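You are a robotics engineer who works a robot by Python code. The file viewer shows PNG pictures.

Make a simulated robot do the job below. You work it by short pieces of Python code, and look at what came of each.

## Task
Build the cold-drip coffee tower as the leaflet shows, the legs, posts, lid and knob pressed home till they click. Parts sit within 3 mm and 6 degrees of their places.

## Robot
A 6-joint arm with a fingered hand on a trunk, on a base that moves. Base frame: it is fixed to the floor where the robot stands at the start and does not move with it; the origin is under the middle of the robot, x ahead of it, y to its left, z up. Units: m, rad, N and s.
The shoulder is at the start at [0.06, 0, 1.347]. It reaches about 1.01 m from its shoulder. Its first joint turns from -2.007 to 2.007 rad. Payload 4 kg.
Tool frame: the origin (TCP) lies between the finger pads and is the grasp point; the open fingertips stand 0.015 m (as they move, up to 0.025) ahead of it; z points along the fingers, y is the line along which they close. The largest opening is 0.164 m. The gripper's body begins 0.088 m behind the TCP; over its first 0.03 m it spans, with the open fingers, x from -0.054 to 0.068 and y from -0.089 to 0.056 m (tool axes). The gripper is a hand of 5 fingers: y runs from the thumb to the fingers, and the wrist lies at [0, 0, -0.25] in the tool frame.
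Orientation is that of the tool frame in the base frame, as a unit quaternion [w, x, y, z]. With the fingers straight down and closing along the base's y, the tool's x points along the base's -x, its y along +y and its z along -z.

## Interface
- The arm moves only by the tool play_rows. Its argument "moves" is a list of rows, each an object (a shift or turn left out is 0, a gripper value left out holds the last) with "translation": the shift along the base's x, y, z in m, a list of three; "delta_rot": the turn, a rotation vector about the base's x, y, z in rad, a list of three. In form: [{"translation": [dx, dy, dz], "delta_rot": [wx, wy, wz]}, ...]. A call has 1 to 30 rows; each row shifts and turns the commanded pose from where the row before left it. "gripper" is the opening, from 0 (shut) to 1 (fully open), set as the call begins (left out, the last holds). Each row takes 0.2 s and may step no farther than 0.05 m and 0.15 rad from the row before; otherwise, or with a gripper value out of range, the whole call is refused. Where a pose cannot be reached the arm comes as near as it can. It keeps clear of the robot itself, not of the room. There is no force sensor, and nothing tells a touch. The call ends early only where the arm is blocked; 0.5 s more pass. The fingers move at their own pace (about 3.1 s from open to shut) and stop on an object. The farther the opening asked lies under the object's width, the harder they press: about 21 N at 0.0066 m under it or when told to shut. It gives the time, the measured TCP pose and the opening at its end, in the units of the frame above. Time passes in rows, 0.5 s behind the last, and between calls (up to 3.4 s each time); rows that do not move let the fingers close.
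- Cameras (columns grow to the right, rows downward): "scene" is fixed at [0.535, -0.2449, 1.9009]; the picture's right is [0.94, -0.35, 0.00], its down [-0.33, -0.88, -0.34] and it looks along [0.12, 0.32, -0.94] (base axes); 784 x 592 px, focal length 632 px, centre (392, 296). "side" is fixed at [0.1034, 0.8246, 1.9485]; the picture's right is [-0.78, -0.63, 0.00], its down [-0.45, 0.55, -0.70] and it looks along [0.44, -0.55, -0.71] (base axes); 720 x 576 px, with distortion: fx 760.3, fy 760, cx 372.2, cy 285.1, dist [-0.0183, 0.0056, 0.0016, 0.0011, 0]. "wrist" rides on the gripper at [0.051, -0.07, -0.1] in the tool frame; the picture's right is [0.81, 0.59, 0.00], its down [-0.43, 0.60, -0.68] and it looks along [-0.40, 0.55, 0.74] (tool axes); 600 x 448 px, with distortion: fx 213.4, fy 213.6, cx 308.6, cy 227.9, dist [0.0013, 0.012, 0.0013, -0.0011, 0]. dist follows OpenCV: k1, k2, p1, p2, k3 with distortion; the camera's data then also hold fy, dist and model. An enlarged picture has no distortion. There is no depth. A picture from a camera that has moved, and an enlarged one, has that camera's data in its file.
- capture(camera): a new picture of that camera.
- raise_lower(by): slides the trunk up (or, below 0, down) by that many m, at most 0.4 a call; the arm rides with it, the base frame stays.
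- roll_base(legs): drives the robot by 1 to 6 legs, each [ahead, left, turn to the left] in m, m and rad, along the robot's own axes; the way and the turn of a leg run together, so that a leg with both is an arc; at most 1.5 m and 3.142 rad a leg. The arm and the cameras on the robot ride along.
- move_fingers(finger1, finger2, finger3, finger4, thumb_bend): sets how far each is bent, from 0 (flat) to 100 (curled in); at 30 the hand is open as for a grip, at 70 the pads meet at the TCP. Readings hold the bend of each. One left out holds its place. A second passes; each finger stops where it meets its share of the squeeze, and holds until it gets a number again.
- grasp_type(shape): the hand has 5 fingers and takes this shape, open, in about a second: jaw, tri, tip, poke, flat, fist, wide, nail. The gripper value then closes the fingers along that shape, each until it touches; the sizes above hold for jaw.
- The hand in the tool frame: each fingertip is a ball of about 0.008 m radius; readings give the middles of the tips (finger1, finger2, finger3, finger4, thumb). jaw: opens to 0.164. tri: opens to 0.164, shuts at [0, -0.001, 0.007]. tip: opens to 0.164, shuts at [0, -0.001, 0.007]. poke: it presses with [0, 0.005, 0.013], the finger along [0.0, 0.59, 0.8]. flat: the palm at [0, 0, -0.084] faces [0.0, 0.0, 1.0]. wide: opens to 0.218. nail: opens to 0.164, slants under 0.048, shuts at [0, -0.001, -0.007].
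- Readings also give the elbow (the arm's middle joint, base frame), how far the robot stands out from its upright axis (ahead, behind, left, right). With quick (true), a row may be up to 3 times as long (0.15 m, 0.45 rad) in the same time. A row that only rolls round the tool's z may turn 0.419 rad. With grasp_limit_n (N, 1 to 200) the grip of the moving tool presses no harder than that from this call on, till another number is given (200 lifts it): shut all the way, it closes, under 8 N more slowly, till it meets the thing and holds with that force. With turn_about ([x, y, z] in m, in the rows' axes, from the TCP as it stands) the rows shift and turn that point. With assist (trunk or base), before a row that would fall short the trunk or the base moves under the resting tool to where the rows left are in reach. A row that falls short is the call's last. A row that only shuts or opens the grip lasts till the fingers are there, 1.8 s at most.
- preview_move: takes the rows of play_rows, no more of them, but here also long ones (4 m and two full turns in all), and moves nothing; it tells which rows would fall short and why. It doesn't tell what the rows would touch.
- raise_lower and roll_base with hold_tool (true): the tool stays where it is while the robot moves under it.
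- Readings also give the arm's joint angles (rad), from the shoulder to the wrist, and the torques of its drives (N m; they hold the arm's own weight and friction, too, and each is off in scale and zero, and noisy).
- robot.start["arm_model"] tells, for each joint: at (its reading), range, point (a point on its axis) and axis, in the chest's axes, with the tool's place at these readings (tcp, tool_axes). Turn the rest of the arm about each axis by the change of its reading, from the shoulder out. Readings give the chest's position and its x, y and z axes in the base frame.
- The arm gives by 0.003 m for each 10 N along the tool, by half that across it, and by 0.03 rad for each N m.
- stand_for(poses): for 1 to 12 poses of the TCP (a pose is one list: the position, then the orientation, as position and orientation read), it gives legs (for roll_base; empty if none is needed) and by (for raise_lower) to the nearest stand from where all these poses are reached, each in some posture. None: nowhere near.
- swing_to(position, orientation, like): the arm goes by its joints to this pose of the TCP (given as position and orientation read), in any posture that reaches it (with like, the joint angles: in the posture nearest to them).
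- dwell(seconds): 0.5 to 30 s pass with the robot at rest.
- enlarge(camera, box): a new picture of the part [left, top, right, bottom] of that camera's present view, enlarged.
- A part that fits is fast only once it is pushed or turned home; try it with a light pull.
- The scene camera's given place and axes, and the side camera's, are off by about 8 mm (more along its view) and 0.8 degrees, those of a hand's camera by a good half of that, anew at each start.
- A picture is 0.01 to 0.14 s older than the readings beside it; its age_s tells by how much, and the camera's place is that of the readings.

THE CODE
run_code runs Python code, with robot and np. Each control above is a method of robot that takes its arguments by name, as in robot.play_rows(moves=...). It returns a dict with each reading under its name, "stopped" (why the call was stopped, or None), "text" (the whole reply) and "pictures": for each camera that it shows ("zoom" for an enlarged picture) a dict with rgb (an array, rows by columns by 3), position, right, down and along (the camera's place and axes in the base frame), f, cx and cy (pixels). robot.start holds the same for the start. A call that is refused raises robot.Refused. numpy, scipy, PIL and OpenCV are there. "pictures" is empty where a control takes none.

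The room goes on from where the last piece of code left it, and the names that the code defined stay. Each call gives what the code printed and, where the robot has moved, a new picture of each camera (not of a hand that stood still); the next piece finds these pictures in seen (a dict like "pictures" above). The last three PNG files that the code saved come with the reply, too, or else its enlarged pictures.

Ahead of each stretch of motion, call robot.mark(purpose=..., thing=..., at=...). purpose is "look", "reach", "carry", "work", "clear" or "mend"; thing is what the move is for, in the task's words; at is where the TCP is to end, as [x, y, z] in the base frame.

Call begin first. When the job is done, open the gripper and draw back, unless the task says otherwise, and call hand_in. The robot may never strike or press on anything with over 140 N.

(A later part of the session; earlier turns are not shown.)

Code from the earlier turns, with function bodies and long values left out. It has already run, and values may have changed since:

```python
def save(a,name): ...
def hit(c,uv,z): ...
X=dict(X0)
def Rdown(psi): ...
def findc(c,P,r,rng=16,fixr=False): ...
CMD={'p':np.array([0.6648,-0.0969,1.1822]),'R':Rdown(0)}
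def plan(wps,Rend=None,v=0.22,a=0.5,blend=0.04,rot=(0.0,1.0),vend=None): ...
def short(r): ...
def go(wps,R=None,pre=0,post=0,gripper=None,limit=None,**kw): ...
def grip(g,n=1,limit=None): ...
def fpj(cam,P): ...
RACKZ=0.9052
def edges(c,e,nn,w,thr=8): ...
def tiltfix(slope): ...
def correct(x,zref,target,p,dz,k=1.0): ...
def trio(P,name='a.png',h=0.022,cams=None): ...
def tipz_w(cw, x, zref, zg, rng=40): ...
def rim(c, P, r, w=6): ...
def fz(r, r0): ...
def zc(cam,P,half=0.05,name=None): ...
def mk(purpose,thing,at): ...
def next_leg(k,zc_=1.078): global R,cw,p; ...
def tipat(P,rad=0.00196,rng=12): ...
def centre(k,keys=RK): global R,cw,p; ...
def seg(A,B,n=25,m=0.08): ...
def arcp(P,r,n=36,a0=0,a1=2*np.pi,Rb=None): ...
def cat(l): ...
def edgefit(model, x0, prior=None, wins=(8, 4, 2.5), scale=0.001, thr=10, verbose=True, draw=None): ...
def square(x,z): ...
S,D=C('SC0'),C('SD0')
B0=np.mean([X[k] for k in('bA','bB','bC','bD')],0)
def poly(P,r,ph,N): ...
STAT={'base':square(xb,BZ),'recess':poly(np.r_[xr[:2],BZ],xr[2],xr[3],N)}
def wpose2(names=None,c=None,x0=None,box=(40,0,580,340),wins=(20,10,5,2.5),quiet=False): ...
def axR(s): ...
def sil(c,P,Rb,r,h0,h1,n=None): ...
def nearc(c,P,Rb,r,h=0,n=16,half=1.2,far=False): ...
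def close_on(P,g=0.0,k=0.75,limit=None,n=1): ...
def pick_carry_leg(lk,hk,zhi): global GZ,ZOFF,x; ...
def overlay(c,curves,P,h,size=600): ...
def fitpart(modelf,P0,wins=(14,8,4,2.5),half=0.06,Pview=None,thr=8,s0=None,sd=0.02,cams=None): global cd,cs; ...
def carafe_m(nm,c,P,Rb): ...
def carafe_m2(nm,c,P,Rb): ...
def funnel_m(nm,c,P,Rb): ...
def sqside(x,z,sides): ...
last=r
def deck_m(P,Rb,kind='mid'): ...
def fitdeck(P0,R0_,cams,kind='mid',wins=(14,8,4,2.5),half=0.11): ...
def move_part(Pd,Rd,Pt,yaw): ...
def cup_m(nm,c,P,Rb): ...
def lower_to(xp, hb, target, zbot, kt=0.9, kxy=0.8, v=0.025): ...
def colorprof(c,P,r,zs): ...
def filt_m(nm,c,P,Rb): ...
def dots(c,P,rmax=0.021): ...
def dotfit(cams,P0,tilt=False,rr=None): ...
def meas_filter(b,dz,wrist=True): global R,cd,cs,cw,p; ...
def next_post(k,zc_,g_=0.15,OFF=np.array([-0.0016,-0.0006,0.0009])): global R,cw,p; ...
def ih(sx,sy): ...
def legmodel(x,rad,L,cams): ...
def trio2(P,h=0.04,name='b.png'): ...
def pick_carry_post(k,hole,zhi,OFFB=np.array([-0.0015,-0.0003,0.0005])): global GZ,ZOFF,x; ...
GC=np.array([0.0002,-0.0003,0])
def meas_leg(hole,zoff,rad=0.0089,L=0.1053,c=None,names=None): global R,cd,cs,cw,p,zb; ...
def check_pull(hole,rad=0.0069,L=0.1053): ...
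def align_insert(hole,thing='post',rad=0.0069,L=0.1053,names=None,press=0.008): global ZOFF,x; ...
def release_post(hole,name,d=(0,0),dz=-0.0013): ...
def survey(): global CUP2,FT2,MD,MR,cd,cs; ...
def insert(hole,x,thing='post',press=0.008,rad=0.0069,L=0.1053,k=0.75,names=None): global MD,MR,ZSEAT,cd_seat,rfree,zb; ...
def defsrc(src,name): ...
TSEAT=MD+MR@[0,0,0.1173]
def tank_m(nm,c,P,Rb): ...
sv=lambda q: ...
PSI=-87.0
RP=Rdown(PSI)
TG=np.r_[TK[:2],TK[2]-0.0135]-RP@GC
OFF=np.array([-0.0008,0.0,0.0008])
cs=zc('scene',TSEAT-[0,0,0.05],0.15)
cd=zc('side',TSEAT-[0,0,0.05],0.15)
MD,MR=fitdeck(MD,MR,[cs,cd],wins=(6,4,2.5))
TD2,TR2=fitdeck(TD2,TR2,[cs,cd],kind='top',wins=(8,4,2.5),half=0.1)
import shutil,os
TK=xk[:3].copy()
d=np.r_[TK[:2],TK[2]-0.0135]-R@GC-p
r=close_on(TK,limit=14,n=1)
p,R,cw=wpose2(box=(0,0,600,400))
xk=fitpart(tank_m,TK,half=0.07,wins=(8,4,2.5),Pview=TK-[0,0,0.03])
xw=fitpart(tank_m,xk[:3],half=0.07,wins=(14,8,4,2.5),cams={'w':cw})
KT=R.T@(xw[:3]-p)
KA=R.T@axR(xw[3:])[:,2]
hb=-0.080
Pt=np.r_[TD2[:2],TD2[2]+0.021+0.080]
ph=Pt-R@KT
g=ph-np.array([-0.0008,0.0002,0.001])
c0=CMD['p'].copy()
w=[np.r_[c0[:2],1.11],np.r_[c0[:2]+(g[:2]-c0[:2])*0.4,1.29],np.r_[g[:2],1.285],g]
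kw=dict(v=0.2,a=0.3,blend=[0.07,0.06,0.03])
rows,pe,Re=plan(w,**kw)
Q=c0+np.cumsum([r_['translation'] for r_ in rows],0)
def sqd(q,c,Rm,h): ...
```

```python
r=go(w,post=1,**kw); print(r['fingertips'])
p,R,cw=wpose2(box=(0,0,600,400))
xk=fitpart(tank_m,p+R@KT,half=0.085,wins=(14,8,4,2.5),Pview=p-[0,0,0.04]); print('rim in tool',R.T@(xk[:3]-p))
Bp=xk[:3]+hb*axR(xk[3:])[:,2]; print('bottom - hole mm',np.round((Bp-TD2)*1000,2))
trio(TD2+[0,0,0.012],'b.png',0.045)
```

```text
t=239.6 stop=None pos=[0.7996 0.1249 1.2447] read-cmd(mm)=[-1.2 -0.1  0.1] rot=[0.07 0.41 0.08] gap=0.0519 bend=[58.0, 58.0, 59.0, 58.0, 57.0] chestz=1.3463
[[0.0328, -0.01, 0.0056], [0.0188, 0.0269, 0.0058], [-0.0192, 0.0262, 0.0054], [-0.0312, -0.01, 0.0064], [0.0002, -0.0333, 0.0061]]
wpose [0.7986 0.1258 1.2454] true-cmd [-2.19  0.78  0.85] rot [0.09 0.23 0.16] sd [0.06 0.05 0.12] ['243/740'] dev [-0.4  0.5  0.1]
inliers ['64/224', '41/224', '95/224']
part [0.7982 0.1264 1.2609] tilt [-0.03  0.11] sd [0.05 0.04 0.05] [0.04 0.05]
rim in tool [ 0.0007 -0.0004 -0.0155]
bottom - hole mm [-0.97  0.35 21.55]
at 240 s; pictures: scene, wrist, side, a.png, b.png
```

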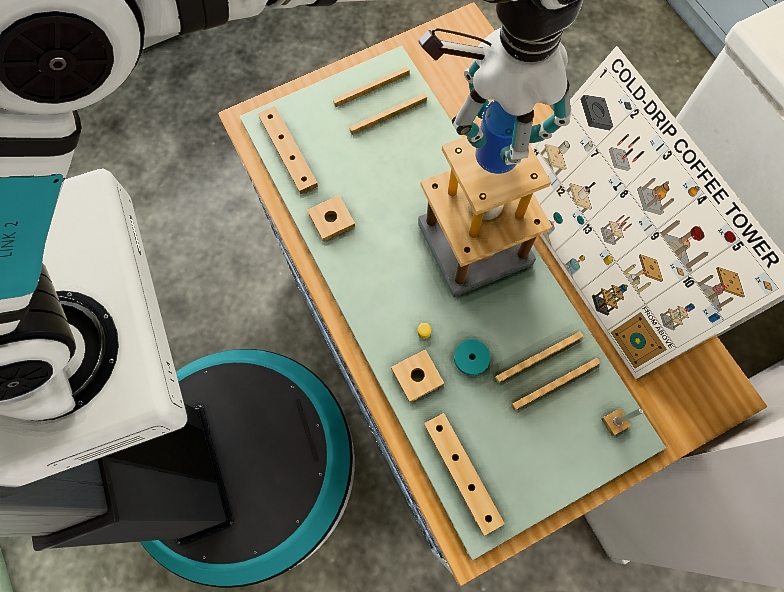

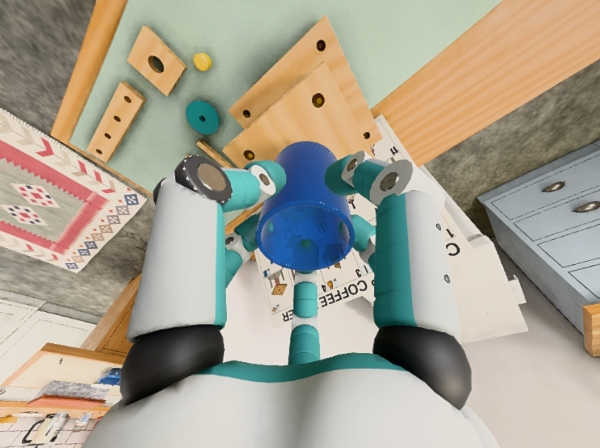

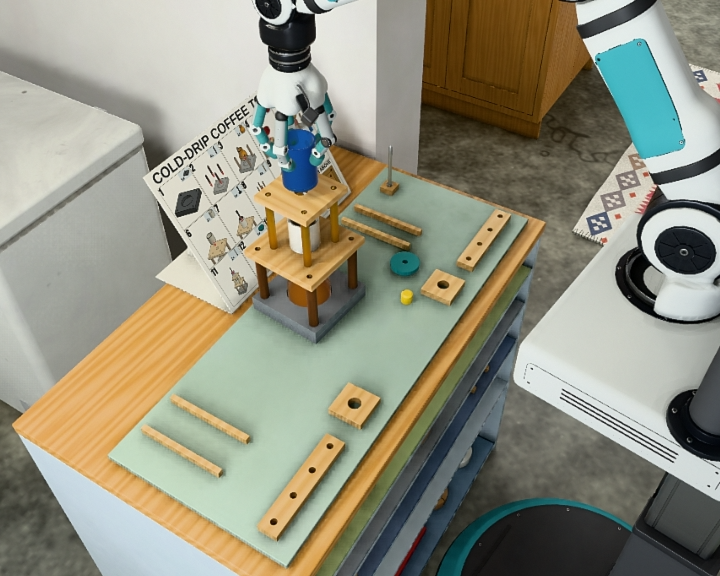

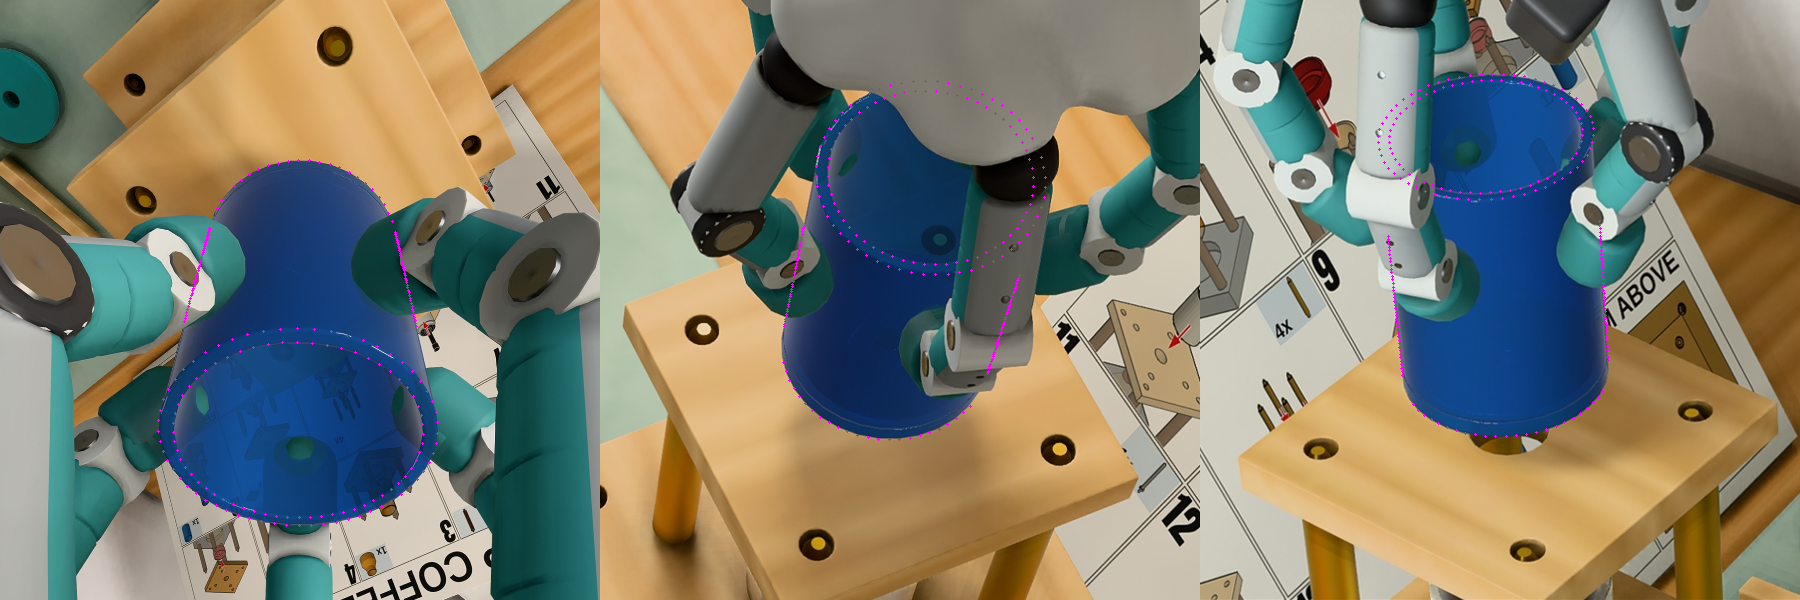

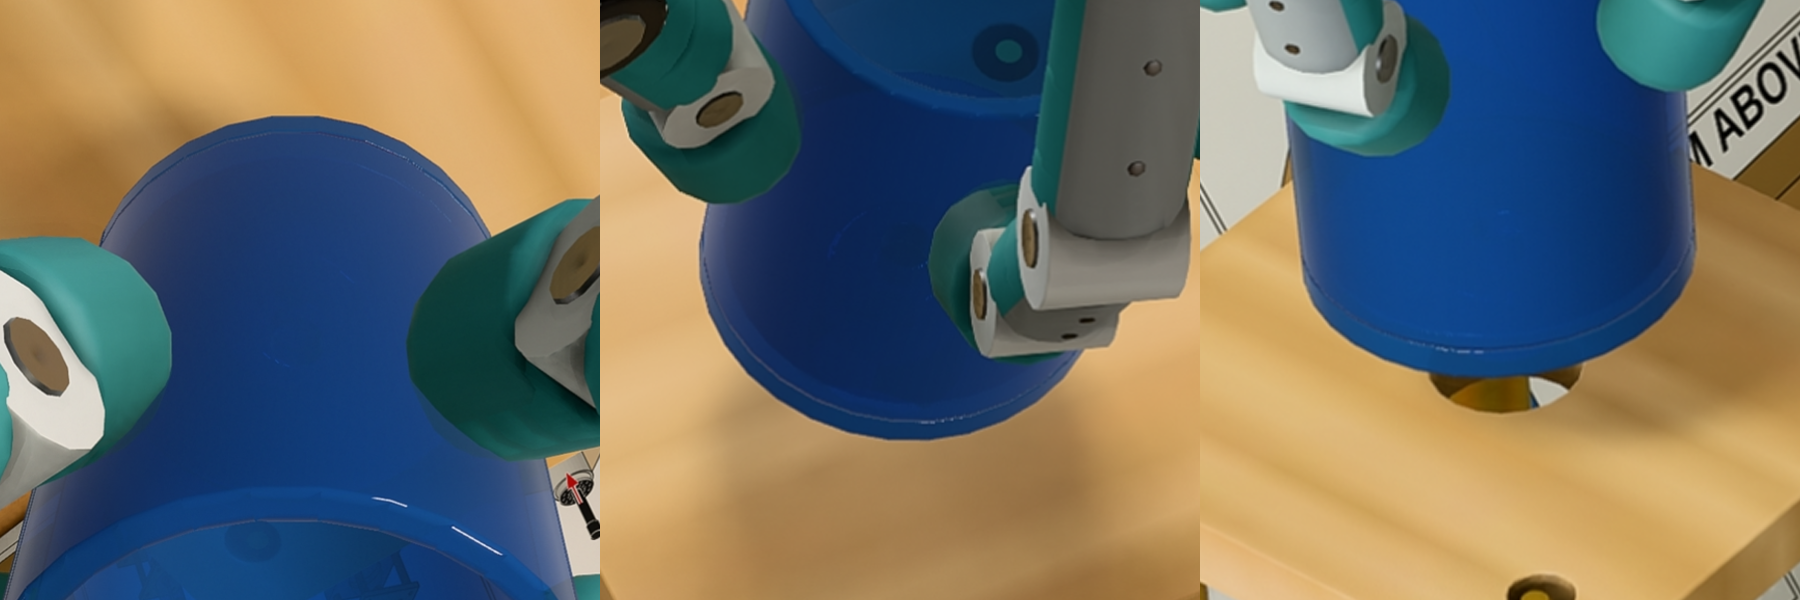

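```python
rfree=last
r=lower_to(xk,hb,np.r_[TD2[:2]+[0.0001,-0.0001],0],TD2[2]+0.0075); print('N',fz(r,rfree))
p,R,cw=wpose2(box=(0,0,600,400))
xk=fitpart(tank_m,p+R@KT,half=0.085,wins=(14,8,4,2.5),Pview=p-[0,0,0.04]); print('rim in tool',R.T@(xk[:3]-p))
Bp=xk[:3]+hb*axR(xk[3:])[:,2]; print('bottom - hole mm',np.round((Bp-TD2)*1000,2))
if Bp[2]-TD2[2]<0.0095 and np.linalg.norm((Bp-TD2)[:2])<0.0013 and fz(r,rfree)[0]<4.5:
    r=lower_to(xk,hb,np.r_[TD2[:2]+[0.0001,-0.0001],0],TD2[2]-0.001,kt=0,kxy=0.6,v=0.015); print('N',fz(r,rfree))
    p,R,cw=wpose2(box=(0,0,600,400))
    xk=fitpart(tank_m,p+R@KT,half=0.085,wins=(14,8,4,2.5),Pview=p-[0,0,0.04]); print('rim in tool',R.T@(xk[:3]-p))
    Bp=xk[:3]+hb*axR(xk[3:])[:,2]; print('bottom - hole mm',np.round((Bp-TD2)*1000,2))
ROD=X['rod'].copy()
cs2=zc('scene',ROD-[0,0,0.055],0.07); cd2=zc('side',ROD-[0,0,0.055],0.07)
trio(ROD-[0,0,0.055],'b.png',0.06,(cs2,cd2))
```

```text
t=240.8 stop=None pos=[0.7998 0.1243 1.2299] read-cmd(mm)=[-1.9 -0.2 -0.6] rot=[-0.03  0.38  0.08] gap=0.0519 bend=[58.0, 58.0, 59.0, 58.0, 57.0] chestz=1.3463
N [2.  0.4]
wpose [0.8001 0.1254 1.2309] true-cmd [-1.51  0.92  0.37] rot [-0.02  0.13  0.11] sd [0.05 0.04 0.1 ] ['239/740'] dev [-0.   0.6  0.4]
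inliers ['79/224', '42/224', '105/224']
part [0.7998 0.1261 1.2464] tilt [-0.12  0.24] sd [0.04 0.04 0.05] [0.04 0.05]
rim in tool [ 0.0007 -0.0004 -0.0154]
bottom - hole mm [ 0.67 -0.13  7.01]
t=241.9 stop=None pos=[0.8018 0.124  1.2241] read-cmd(mm)=[ 0.5 -0.5  1.6] rot=[-0.03  0.38  0.08] gap=0.0519 bend=[58.0, 58.0, 59.0, 58.0, 57.0] chestz=1.3463
N [-0.8  0.4]
wpose [0.8005 0.1252 1.2244] true-cmd [-0.85  0.67  1.88] rot [-0.03  0.17  0.12] sd [0.05 0.04 0.1 ] ['230/740'] dev [-0.3  1.2 -0.3]
inliers ['81/224', '53/224', '97/224']
part [0.8003 0.1257 1.2397] tilt [0.05 0.11] sd [0.05 0.03 0.05] [0.05 0.04]
rim in tool [ 0.0006 -0.0002 -0.0153]
bottom - hole mm [ 0.97 -0.31  0.39]
at 242 s; pictures: scene, wrist, side, a.png, b.png
```

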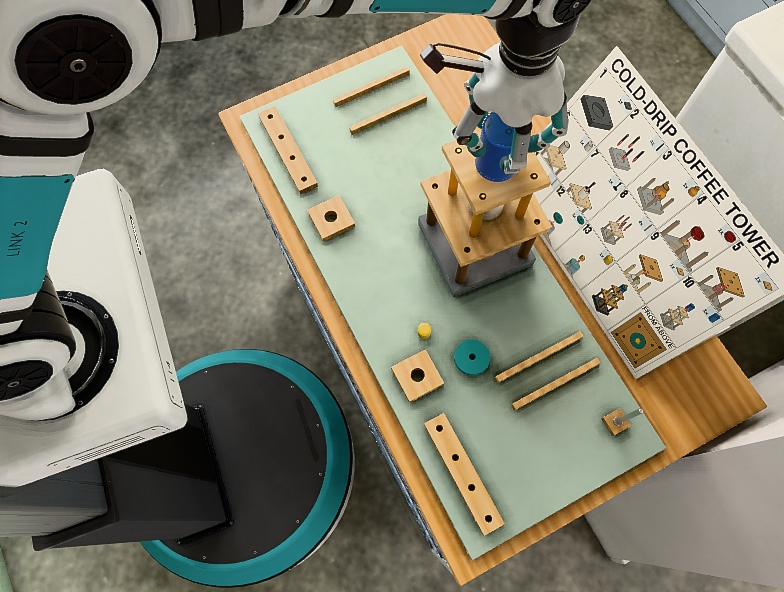

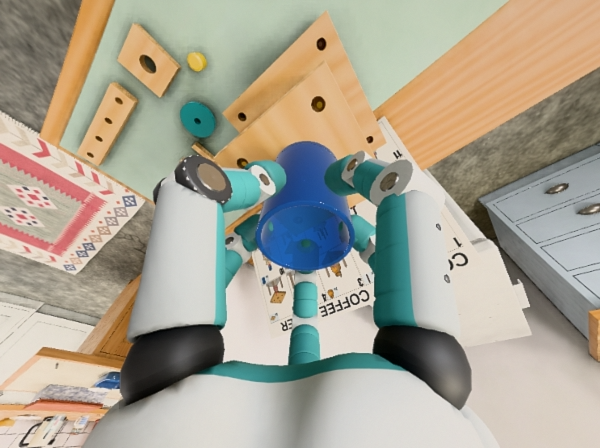

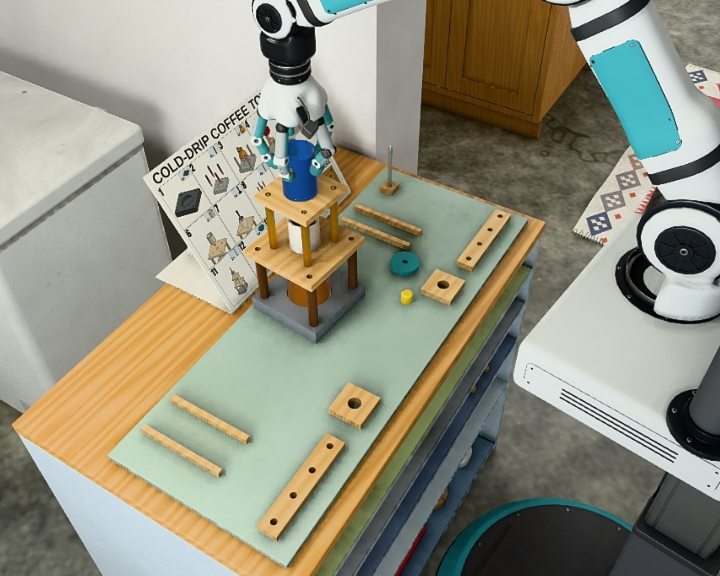

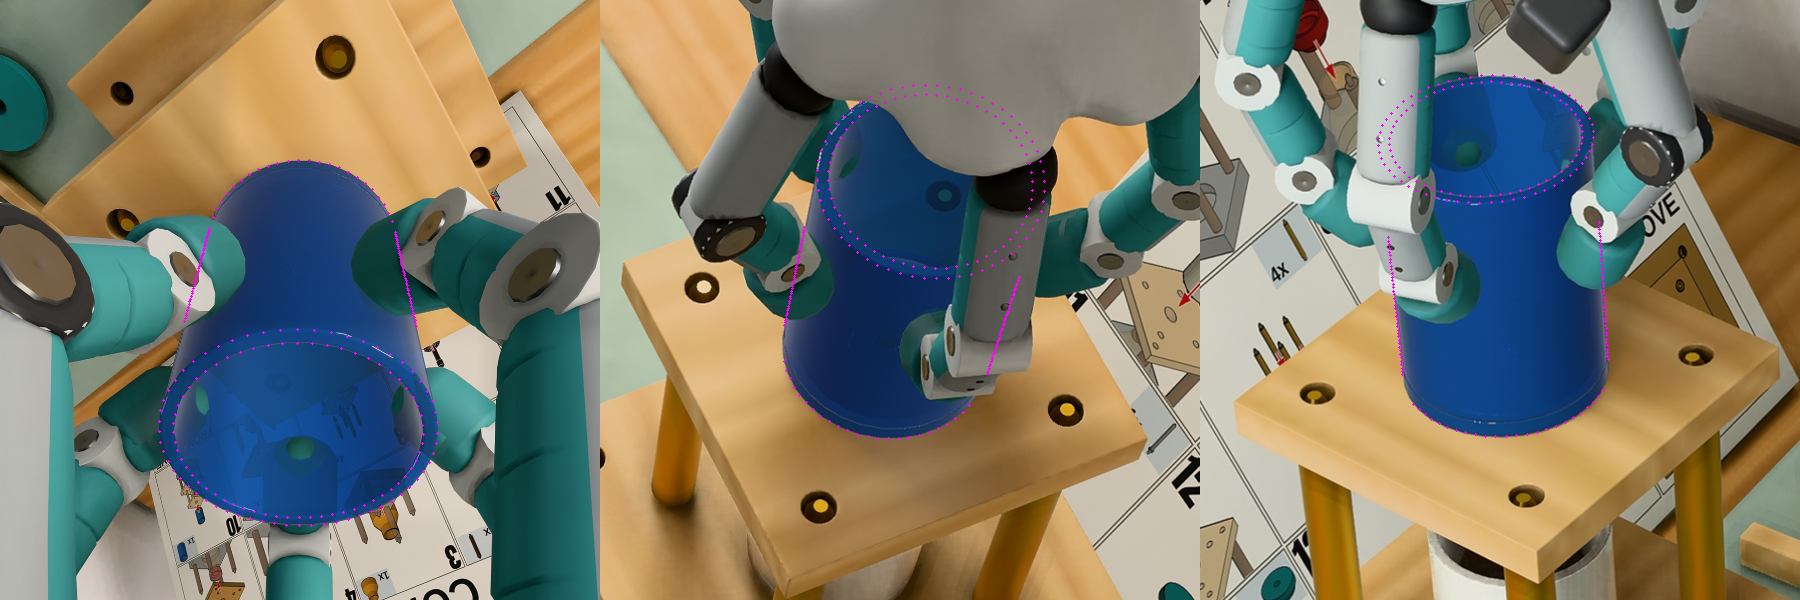

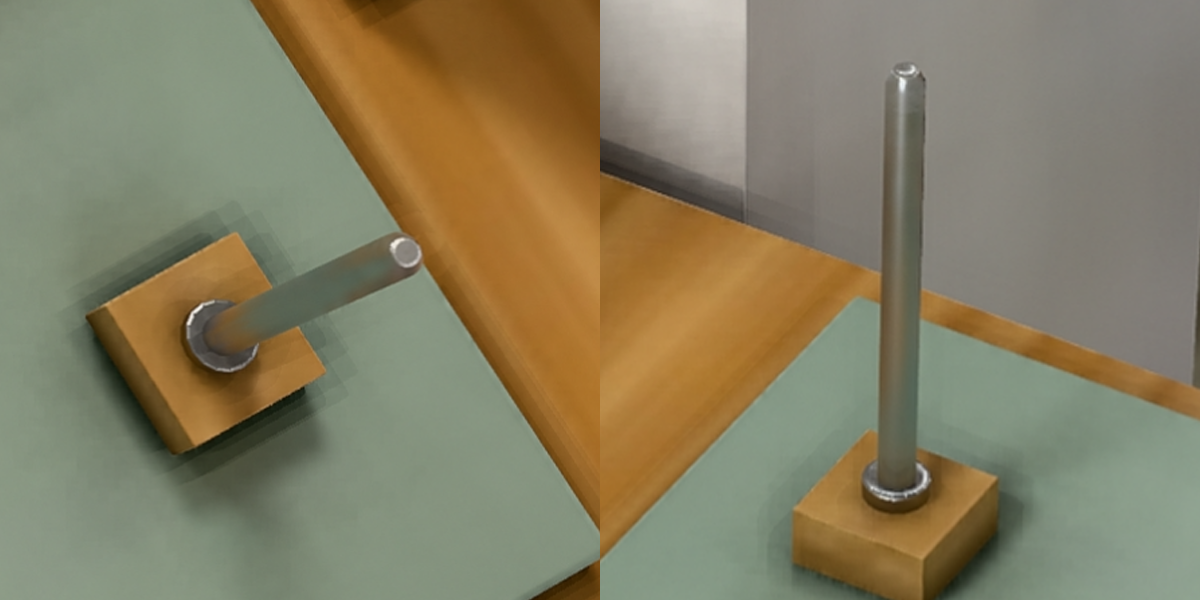

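```python
def rodfit(x,cams):
    P=x[:3];Rb=axR(x[3:5]);o=[]
    for nm,c in cams.items():
        l=[sil(c,P,Rb,x[5],0.012,0.095),arcp(P+Rb[:,2]*x[6],x[7],16,Rb=Rb),nearc(c,P,Rb,x[8],0.0,n=16),nearc(c,P,Rb,x[8],x[9],n=12,half=1.3)]
        o.append((c,)+cat(l))
    return o
x0=np.r_[ROD[:2],RACKZ,0,0,0.004,0.103,0.002,0.007,0.004]
xr=edgefit(lambda x:rodfit(x,{'s':cs2,'d':cd2}),x0,prior=lambda x:np.r_[(x[2]-RACKZ)/0.0001,(x-x0)[[5,6,7,8,9]]/0.001],wins=(8,4,2.5),scale=[1e-3]*3+[1e-2]*2+[1e-3]*5,thr=8)
print(np.round(xr,5),np.round(edgefit.sd*1000,2))
o=rodfit(xr,{'s':cs2,'d':cd2})
save(np.vstack([np.hstack([overlay(c,[Q],xr[:3]+[0,0,h_],0.015,size=450) for c,Q,T in o]) for h_ in (0.1,0.003)]),'a.png')
# the tank's floor hole, from the start picture
for zf in (0.9052+0.003,0.9052+0.004,0.9052+0.005):
    f=findc(S,np.r_[X['tankrim'][:2],zf],0.0033,6); print(zf,None if f is None else (np.round(f['d'],1),round(f['r']*1000,2)))
trio(np.r_[X['tankrim'][:2],0.909],'b.png',0.016,(S,))
g=np.r_[xr[:2],RACKZ+xr[6]-0.0055]
for psi in (-87,):
    print(robot.preview_move(moves=[{'translation':[0,0,0.06],'delta_rot':[0,0,0]},{'translation':list(map(float,np.r_[(g-CMD['p'])[:2],0])),'delta_rot':[0,0,0]},{'translation':[0,0,float(g[2]-CMD['p'][2]-0.06)],'delta_rot':[0,0,0]}])['text'])
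print(last['text'])
```

```text
inliers ['179/182', '160/182']
[ 0.8879 -0.2348  0.9098  0.0002 -0.0003  0.004   0.0982  0.0026  0.0071  0.0001] [0.09 0.04 0.31 1.47 0.73 0.02 0.4  0.07 0.13 0.32]
0.9082 (array([ 0. , -0.2]), np.float64(3.13))
0.9092 (array([-0.1,  0.6]), np.float64(3.13))
0.9102 (array([-0.2,  1.4]), np.float64(3.13))
would fall short: row 2 (row 2: joint 5 at its end (1 is at the shoulder); short by 0.037 m and 0.017 rad; another posture of the arm reaches the last pose; with assist the robot looks for a place from which the rows are in reach)
fingertips at the last pose, as now bent (base frame): [[0.876, -0.204, 0.992], [0.914, -0.215, 0.992], [0.915, -0.253, 0.992], [0.879, -0.267, 0.992], [0.855, -0.237, 0.992]]
time_s: 241.9
position: [0.8018, 0.124, 1.2241]
orientation: [-0.003, 0.688, 0.726, -0.002]
finger_gap: 0.0519
shape: wide
bend: [58.0, 58.0, 59.0, 58.0, 57.0]
fingertips: [[0.0328, -0.01, 0.0056], [0.0188, 0.0269, 0.0058], [-0.0192, 0.0262, 0.0054], [-0.0312, -0.01, 0.0064], [0.0002, -0.0333, 0.0061]]
joint angles: [-0.15, 0.522, 0.0, 1.543, 0.003, 1.079, 0.096]
joint torques: [-0.13, -29.79, 0.19, -10.17, -0.03, -0.01, 0.07]
elbow: [0.4273, 0.0663, 1.632]
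joints allow a turn about the tool's z of: [2.793, -2.967]
trunk travel left (down, up): [-0.875, 0.115]
robot x, y, heading: [0.1663, 0.0358, -0.001]
stands out: [0.705, 0.349, 0.308, 0.308]
chest position: [0.1637, 0.0371, 1.3463]
chest axes: [[1.0, 0.0001, -0.0019], [-0.0001, 1.0, -0.0012], [0.0019, 0.0012, 1.0]]
at 242 s; pictures: scene, wrist, side, a.png, b.png
```

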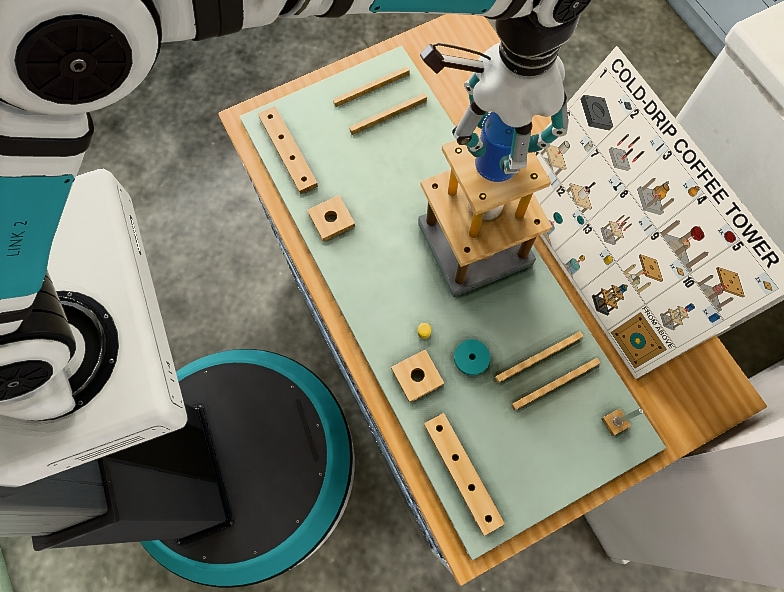

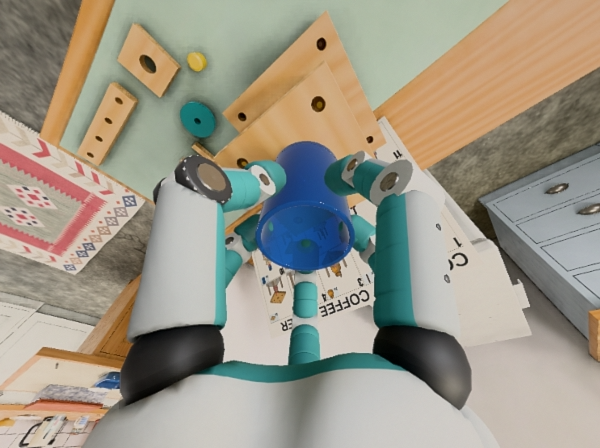

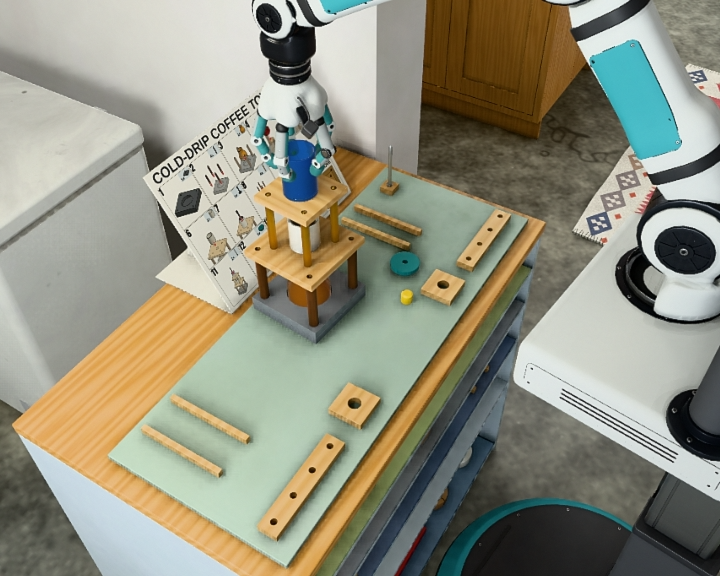

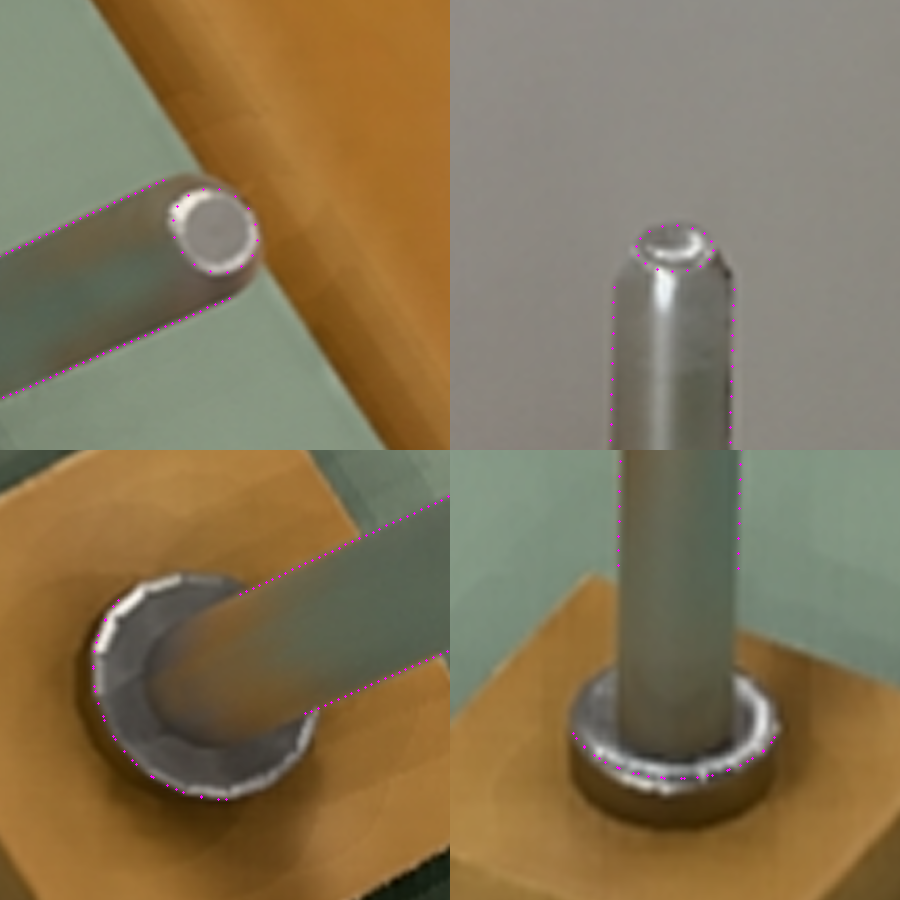

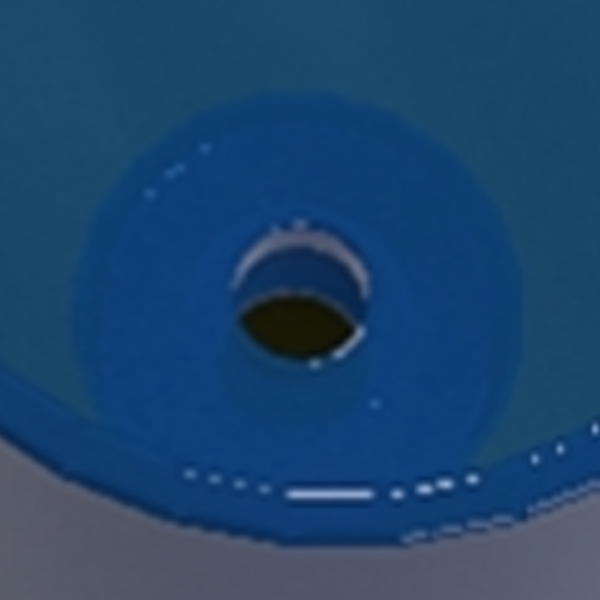

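```python
c0s=robot.start['pictures']['scene']
for uv in [(586,517),(602,560),(660,592)]: print(uv,hit(c0s,uv,0.0))
ROD=np.r_[xr[:2],1.0083]
TG=np.r_[ROD[:2],ROD[2]-0.0055]-RP@GC; g=TG-np.array([-0.0015,0.0,0.0008]); c0=CMD['p']+[-0.0006,0,-0.001]
keep=CMD['p'].copy()
w=[np.r_[c0[:2],1.287],np.r_[c0[:2]+(g[:2]-c0[:2])*0.33,1.275],np.r_[g[:2],1.10],g]; kw=dict(v=0.22,a=0.35,blend=[0.022,0.05,0.045],rot=(0.2,0.7))
rows,pe,Re=plan(w,RP,**kw); print(len(rows),robot.preview_move(moves=rows[:30])['text'].split('\n')[0])
Q=keep+np.cumsum([r_['translation'] for r_ in rows],0)
for q in Q: print(np.round(q,3),'from axis',round(np.linalg.norm((q-B0)[:2]),3))
save(np.zeros((8,8,3),np.uint8),'a.png')
```

```text
(586, 517) [ 1.0572 -0.4243  0.    ]
(602, 560) [ 1.0489 -0.5414  0.    ]
(660, 592) [ 1.1612 -0.669   0.    ]
17 every row is in reach
[0.801 0.125 1.229] from axis 0.002
[0.801 0.125 1.248] from axis 0.002
[0.802 0.121 1.279] from axis 0.005
[0.811 0.083 1.283] from axis 0.044
[0.821 0.043 1.278] from axis 0.085
[0.83  0.004 1.267] from axis 0.125
[ 0.839 -0.031  1.248] from axis 0.162
[ 0.848 -0.065  1.224] from axis 0.196
[ 0.856 -0.098  1.2  ] from axis 0.23
[ 0.864 -0.131  1.176] from axis 0.264
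[ 0.872 -0.164  1.152] from axis 0.298
[ 0.88  -0.197  1.128] from axis 0.333
[ 0.887 -0.225  1.098] from axis 0.361
[ 0.89  -0.235  1.059] from axis 0.372
[ 0.89  -0.235  1.027] from axis 0.372
[ 0.89  -0.235  1.008] from axis 0.372
[ 0.89  -0.235  1.002] from axis 0.372
at 242 s; pictures: scene, wrist, side, a.png
```

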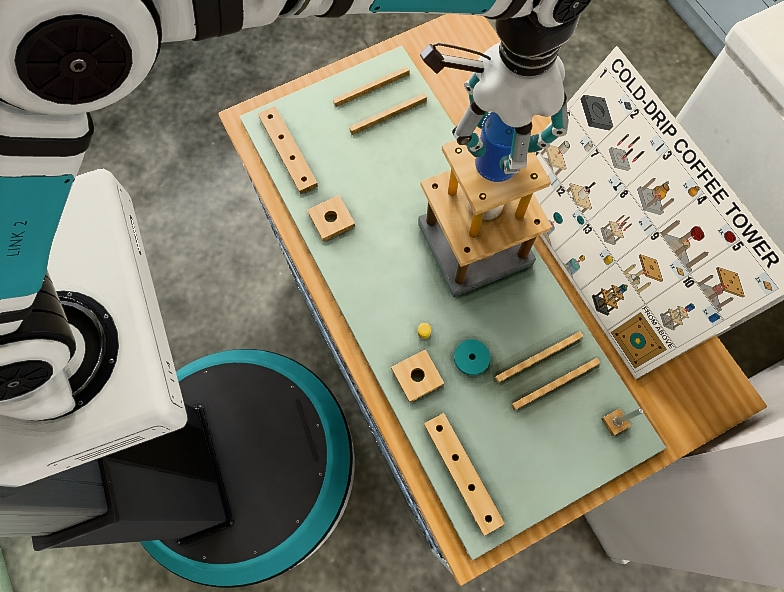

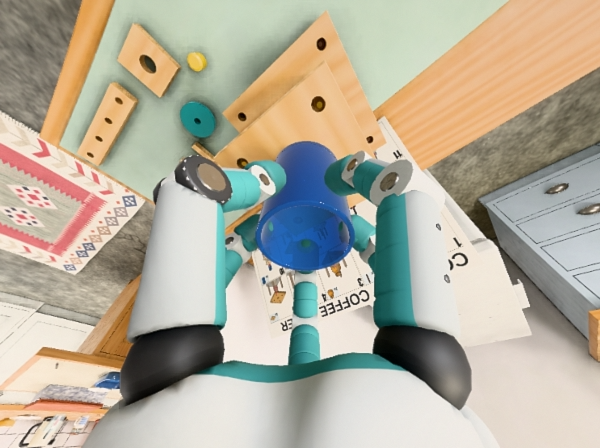

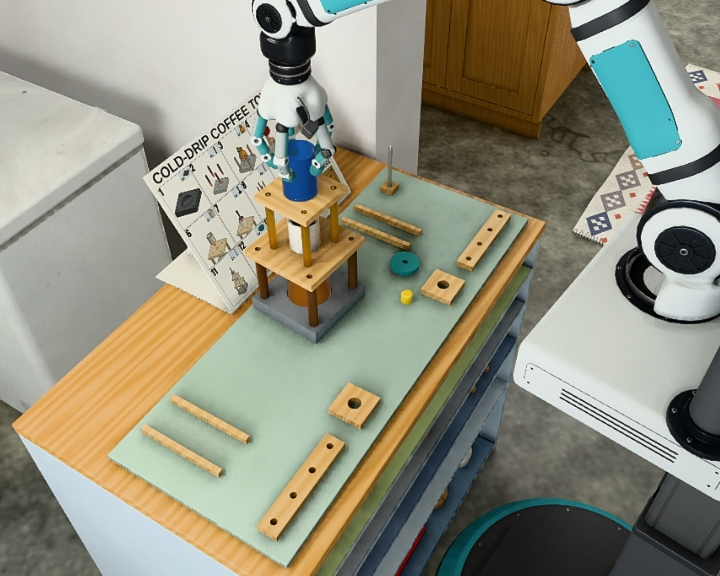

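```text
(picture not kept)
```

```python
r=go([CMD['p']+[-0.0007,0,-0.0009]],v=0.01)
mk('clear','blue tank',CMD['p']+[0,0,0.06])
r=grip(0.37,limit=200)
c0=CMD['p'].copy()
w=[np.r_[c0[:2],1.294],np.r_[c0[:2]+(g[:2]-c0[:2])*0.33,1.277],np.r_[g[:2],1.10],g]; kw=dict(v=0.22,a=0.3,blend=[0.022,0.05,0.045],rot=(0.2,0.7))
rows,pe,Re=plan(w,RP,**kw); pv=robot.preview_move(moves=rows[:30])['text'].split('\n')[0]; print(pv); assert 'every row' in pv
mk('reach','steel rod',TG)
r=go(w,RP,post=1,**kw)
cs=zc('scene',TSEAT,0.17); cd=zc('side',TSEAT,0.17)
MD,MR=fitdeck(MD,MR,[cs,cd],wins=(6,4,2.5)); STAT['middeck']=deck_m(MD,MR)
TD2,TR2=fitdeck(TD2,TR2,[cs,cd],kind='top',wins=(8,4,2.5),half=0.1); STAT['topdeck']=deck_m(TD2,TR2,'top')
xk=fitpart(tank_m,xk[:3],half=0.07,wins=(8,4,2.5),cams={'s':cs,'d':cd},Pview=xk[:3]-[0,0,0.04]); TK=xk[:3].copy()
print('tank - axis',np.round((TK-B0)[:2]*1000,2),'tank - top deck',np.round((TK-TD2)*1000,2))
STAT['tankrim']=cat([arcp(TK,0.029,60),arcp(TK,0.026,60)])
p,R,cw=wpose2(box=(0,0,600,400))
def rod_m(nm,c,P,Rb):
    # P is the top of the rod
    l=[sil(c,P,Rb,0.004,-0.094,-0.004,n=60),nearc(c,P,Rb,0.007,-0.1031,n=16)]
    if nm=='w': l.append(arcp(P,0.002,16,Rb=Rb))
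    return l
shutil.copy('a.png','b.png') if os.path.exists('a.png') else None
xrod=fitpart(rod_m,ROD,half=0.06,wins=(20,10,5,2.5),Pview=ROD-[0,0,0.04],cams={'w':cw},sd=0.003)
print('rod top in tool',R.T@(xrod[:3]-p))
```

```text
t=242.3 stop=None pos=[0.8015 0.1237 1.2238] read-cmd(mm)=[ 0.9 -0.8  2.2] rot=[-0.03  0.38  0.08] gap=0.0516 bend=[58.0, 58.0, 59.0, 58.0, 57.0] chestz=1.3463
t=243.9 stop=None pos=[0.8009 0.1246 1.223 ] read-cmd(mm)=[0.3 0.1 1.4] rot=[-0.03  0.38  0.08] gap=0.0801 bend=[51.0, 50.0, 51.0, 51.0, 50.0] chestz=1.3463
every row is in reach
t=248.3 stop=None pos=[ 0.8891 -0.2351  1.0006] read-cmd(mm)=[-0.6 -0.1 -1.4] rot=[0.16 0.   0.16] gap=0.0803 bend=[50.0, 50.0, 50.0, 50.0, 50.0] chestz=1.3464
inliers ['96/240', '96/240']
deck [0.8002 0.1265 1.0422] yaw 2.79 normal tilt [ 0.02 -0.03] sd [0.04 0.04 0.07]
inliers ['116/160', '89/160']
deck [0.7992 0.1259 1.1593] yaw -87.21 normal tilt [ 0.03 -0.01] sd [0.04 0.04 0.06]
inliers ['170/224', '151/224']
part [0.7998 0.1253 1.2395] tilt [-0.11 -0.03] sd [0.06 0.06 0.08] [0.07 0.08]
tank - axis [ 0.24 -0.44] tank - top deck [ 0.52 -0.62 80.12]
wpose [ 0.8886 -0.2347  1.0009] true-cmd [-1.13  0.27 -1.09] rot [ 0.11 -0.02  0.16] sd [1.65 1.37 1.09] ['0/860'] dev [0. 0. 0.]
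inliers ['142/152']
part [ 0.888  -0.2359  1.0075] tilt [-0.55  0.49] sd [0.3  0.21 0.39] [0.11 0.08]
rod top in tool [-0.0011 -0.0007 -0.0066]
at 248 s; pictures: scene, wrist, side, b.png, a.png
```

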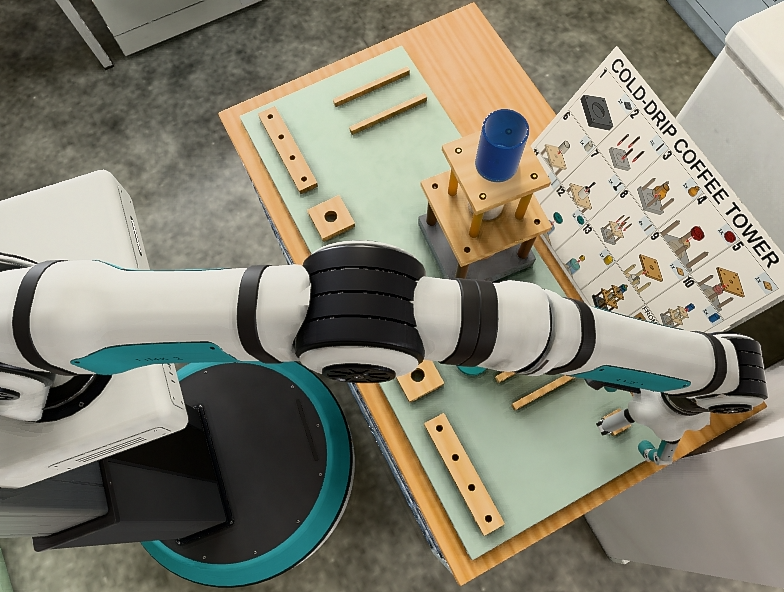

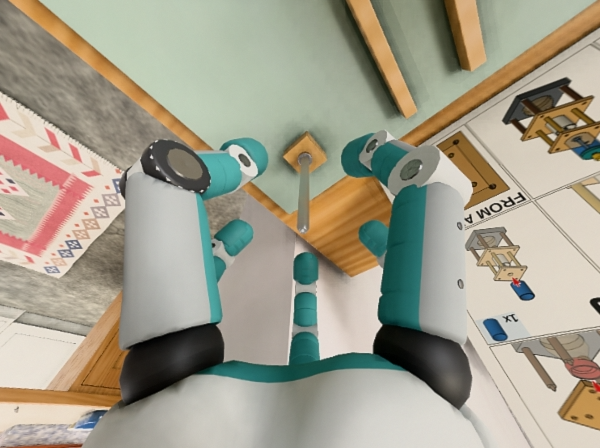

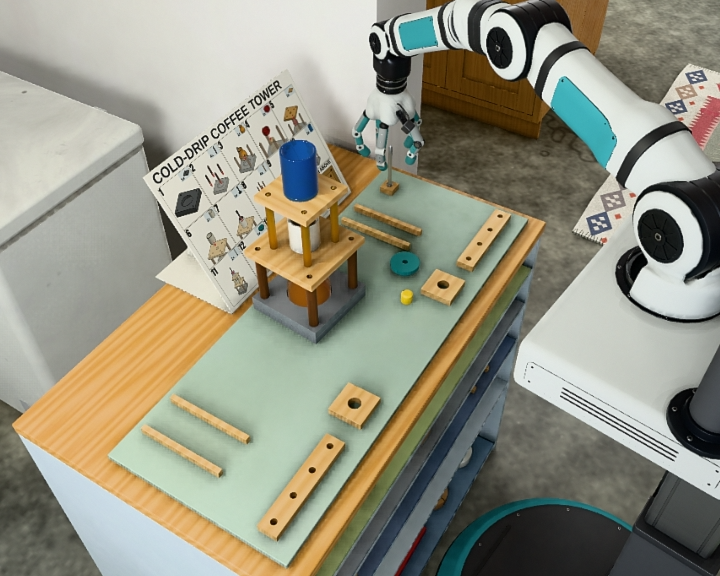

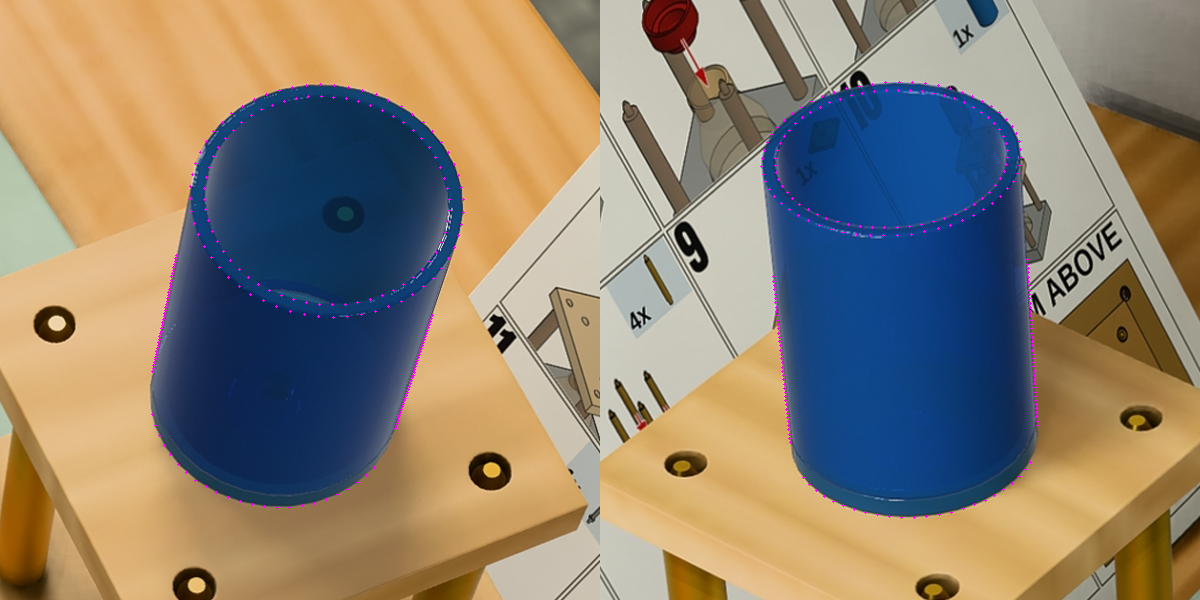

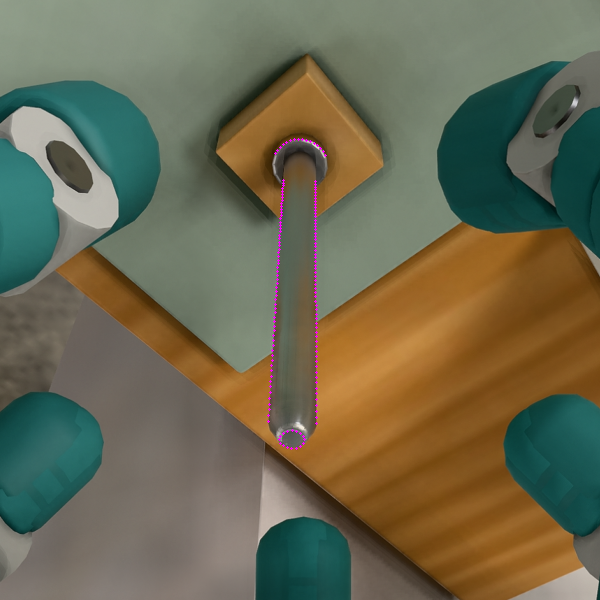

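```python
def rod_m(nm,c,P,Rb):
    l=[sil(c,P,Rb,0.004,-0.094,-0.004,n=50),nearc(c,P,Rb,0.007,-0.0988,n=16,half=1.9)]
    if nm=='w': l.append(arcp(P-Rb[:,2]*0.0003,0.0026,24,Rb=Rb))
    return l
xrod=fitpart(rod_m,ROD,half=0.06,wins=(14,8,4,2.5),Pview=ROD-[0,0,0.04],cams={'w':cw},sd=0.002)
print('rod top in tool',R.T@(xrod[:3]-p))
Q=cat(rod_m('w',cw,xrod[:3],axR(xrod[3:])))[0]
cd2=zc('side',ROD-[0,0,0.02],0.07)
save(np.hstack([overlay(cw,[Q],xrod[:3]-[0,0,0.003],0.009),overlay(cw,[Q],xrod[:3]-[0,0,0.099],0.015),overlay(cd2,[cat(rod_m('d',cd2,ROD,np.eye(3)))[0]],ROD-[0,0,0.02],0.06)]),'a.png')
```

```text
inliers ['124/140']
part [ 0.8882 -0.236   1.0067] tilt [ 0.25 -0.08] sd [0.34 0.24 0.42] [0.13 0.09]
rod top in tool [-0.0012 -0.0005 -0.0058]
at 248 s; pictures: a.png
```

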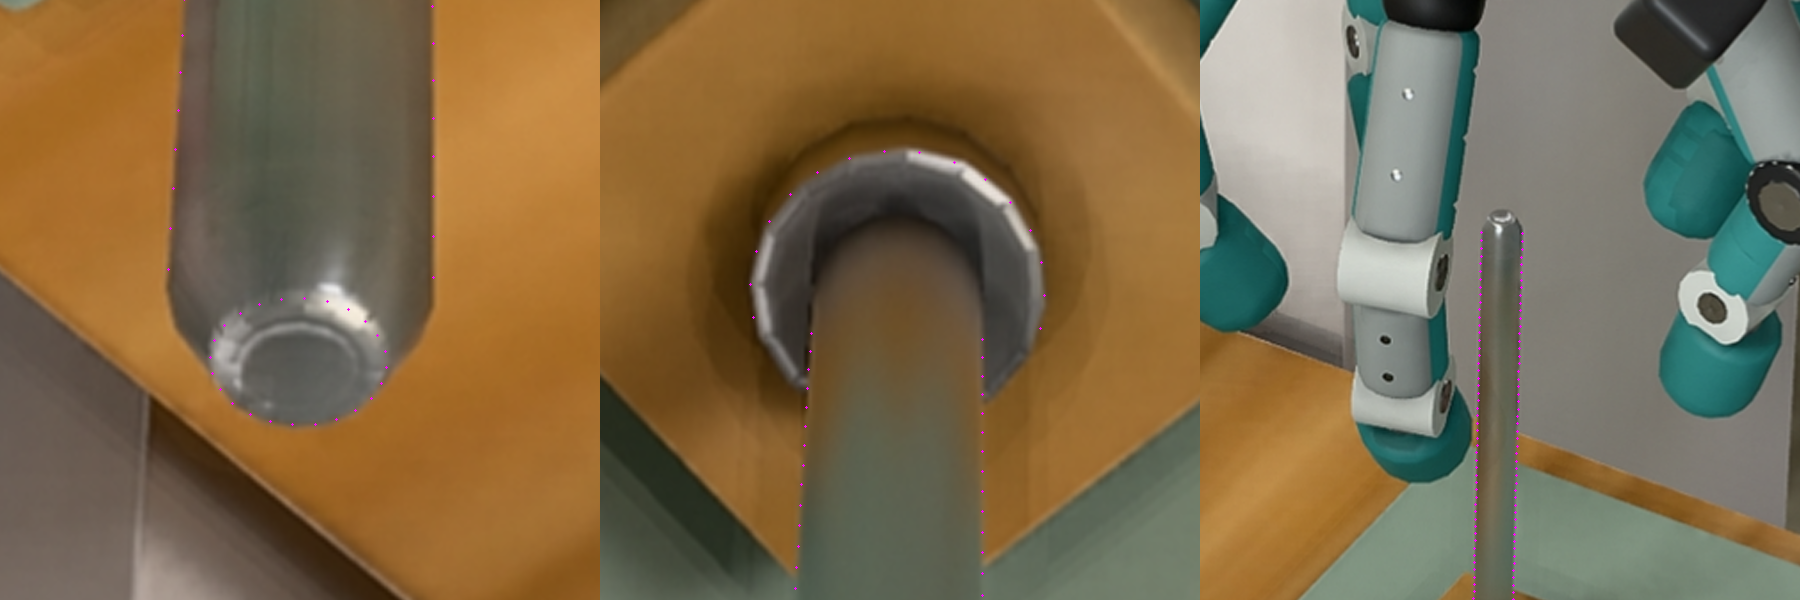

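```python
r=close_on(xrod[:3],n=6,limit=200); print(r['fingertips'])
p,R,cw=wpose2(box=(100,0,500,400))
def rod_w(nm,c,P,Rb):
    if nm=='w': return [sil(c,P,Rb,0.004,-0.094,-0.035,n=40),nearc(c,P,Rb,0.007,-0.0988,n=16,half=1.9),arcp(P-Rb[:,2]*0.0003,0.0026,24,Rb=Rb)]
    return [sil(c,P,Rb,0.004,-0.094,-0.03,n=40),nearc(c,P,Rb,0.007,-0.0988,n=16,half=1.6),nearc(c,P,Rb,0.007,-0.1031,n=12,half=1.2)]
xrod=fitpart(rod_w,p+R@[0.0002,-0.0003,-0.0058],half=0.06,wins=(20,10,5,2.5),Pview=ROD-[0,0,0.04],cams={'w':cw},sd=0.01)
print('rod top in tool',R.T@(xrod[:3]-p))
```

```text
t=250.1 stop=None pos=[ 0.8893 -0.2356  1.0016] read-cmd(mm)=[-0.3  0.5 -0.4] rot=[0.16 0.   0.16] gap=0.0332 bend=[62.0, 61.0, 61.0, 62.0, 62.0] chestz=1.3464
[[0.0231, -0.0074, 0.0067], [0.0159, 0.0214, 0.0072], [-0.0155, 0.0213, 0.0071], [-0.024, -0.0076, 0.0073], [-0.0003, -0.0243, 0.0067]]
wpose [ 0.8887 -0.2356  1.0017] true-cmd [-0.91  0.44 -0.33] rot [ 0.14 -0.01  0.15] sd [1.88 1.14 0.86] ['0/860'] dev [0. 0. 0.]
inliers ['88/120']
part [ 0.8894 -0.2366  1.0065] tilt [ 0.64 -0.36] sd [0.62 0.43 0.76] [0.22 0.16]
rod top in tool [-0.001   0.0006 -0.0048]
at 251 s; pictures: scene, wrist, side, a.png
```

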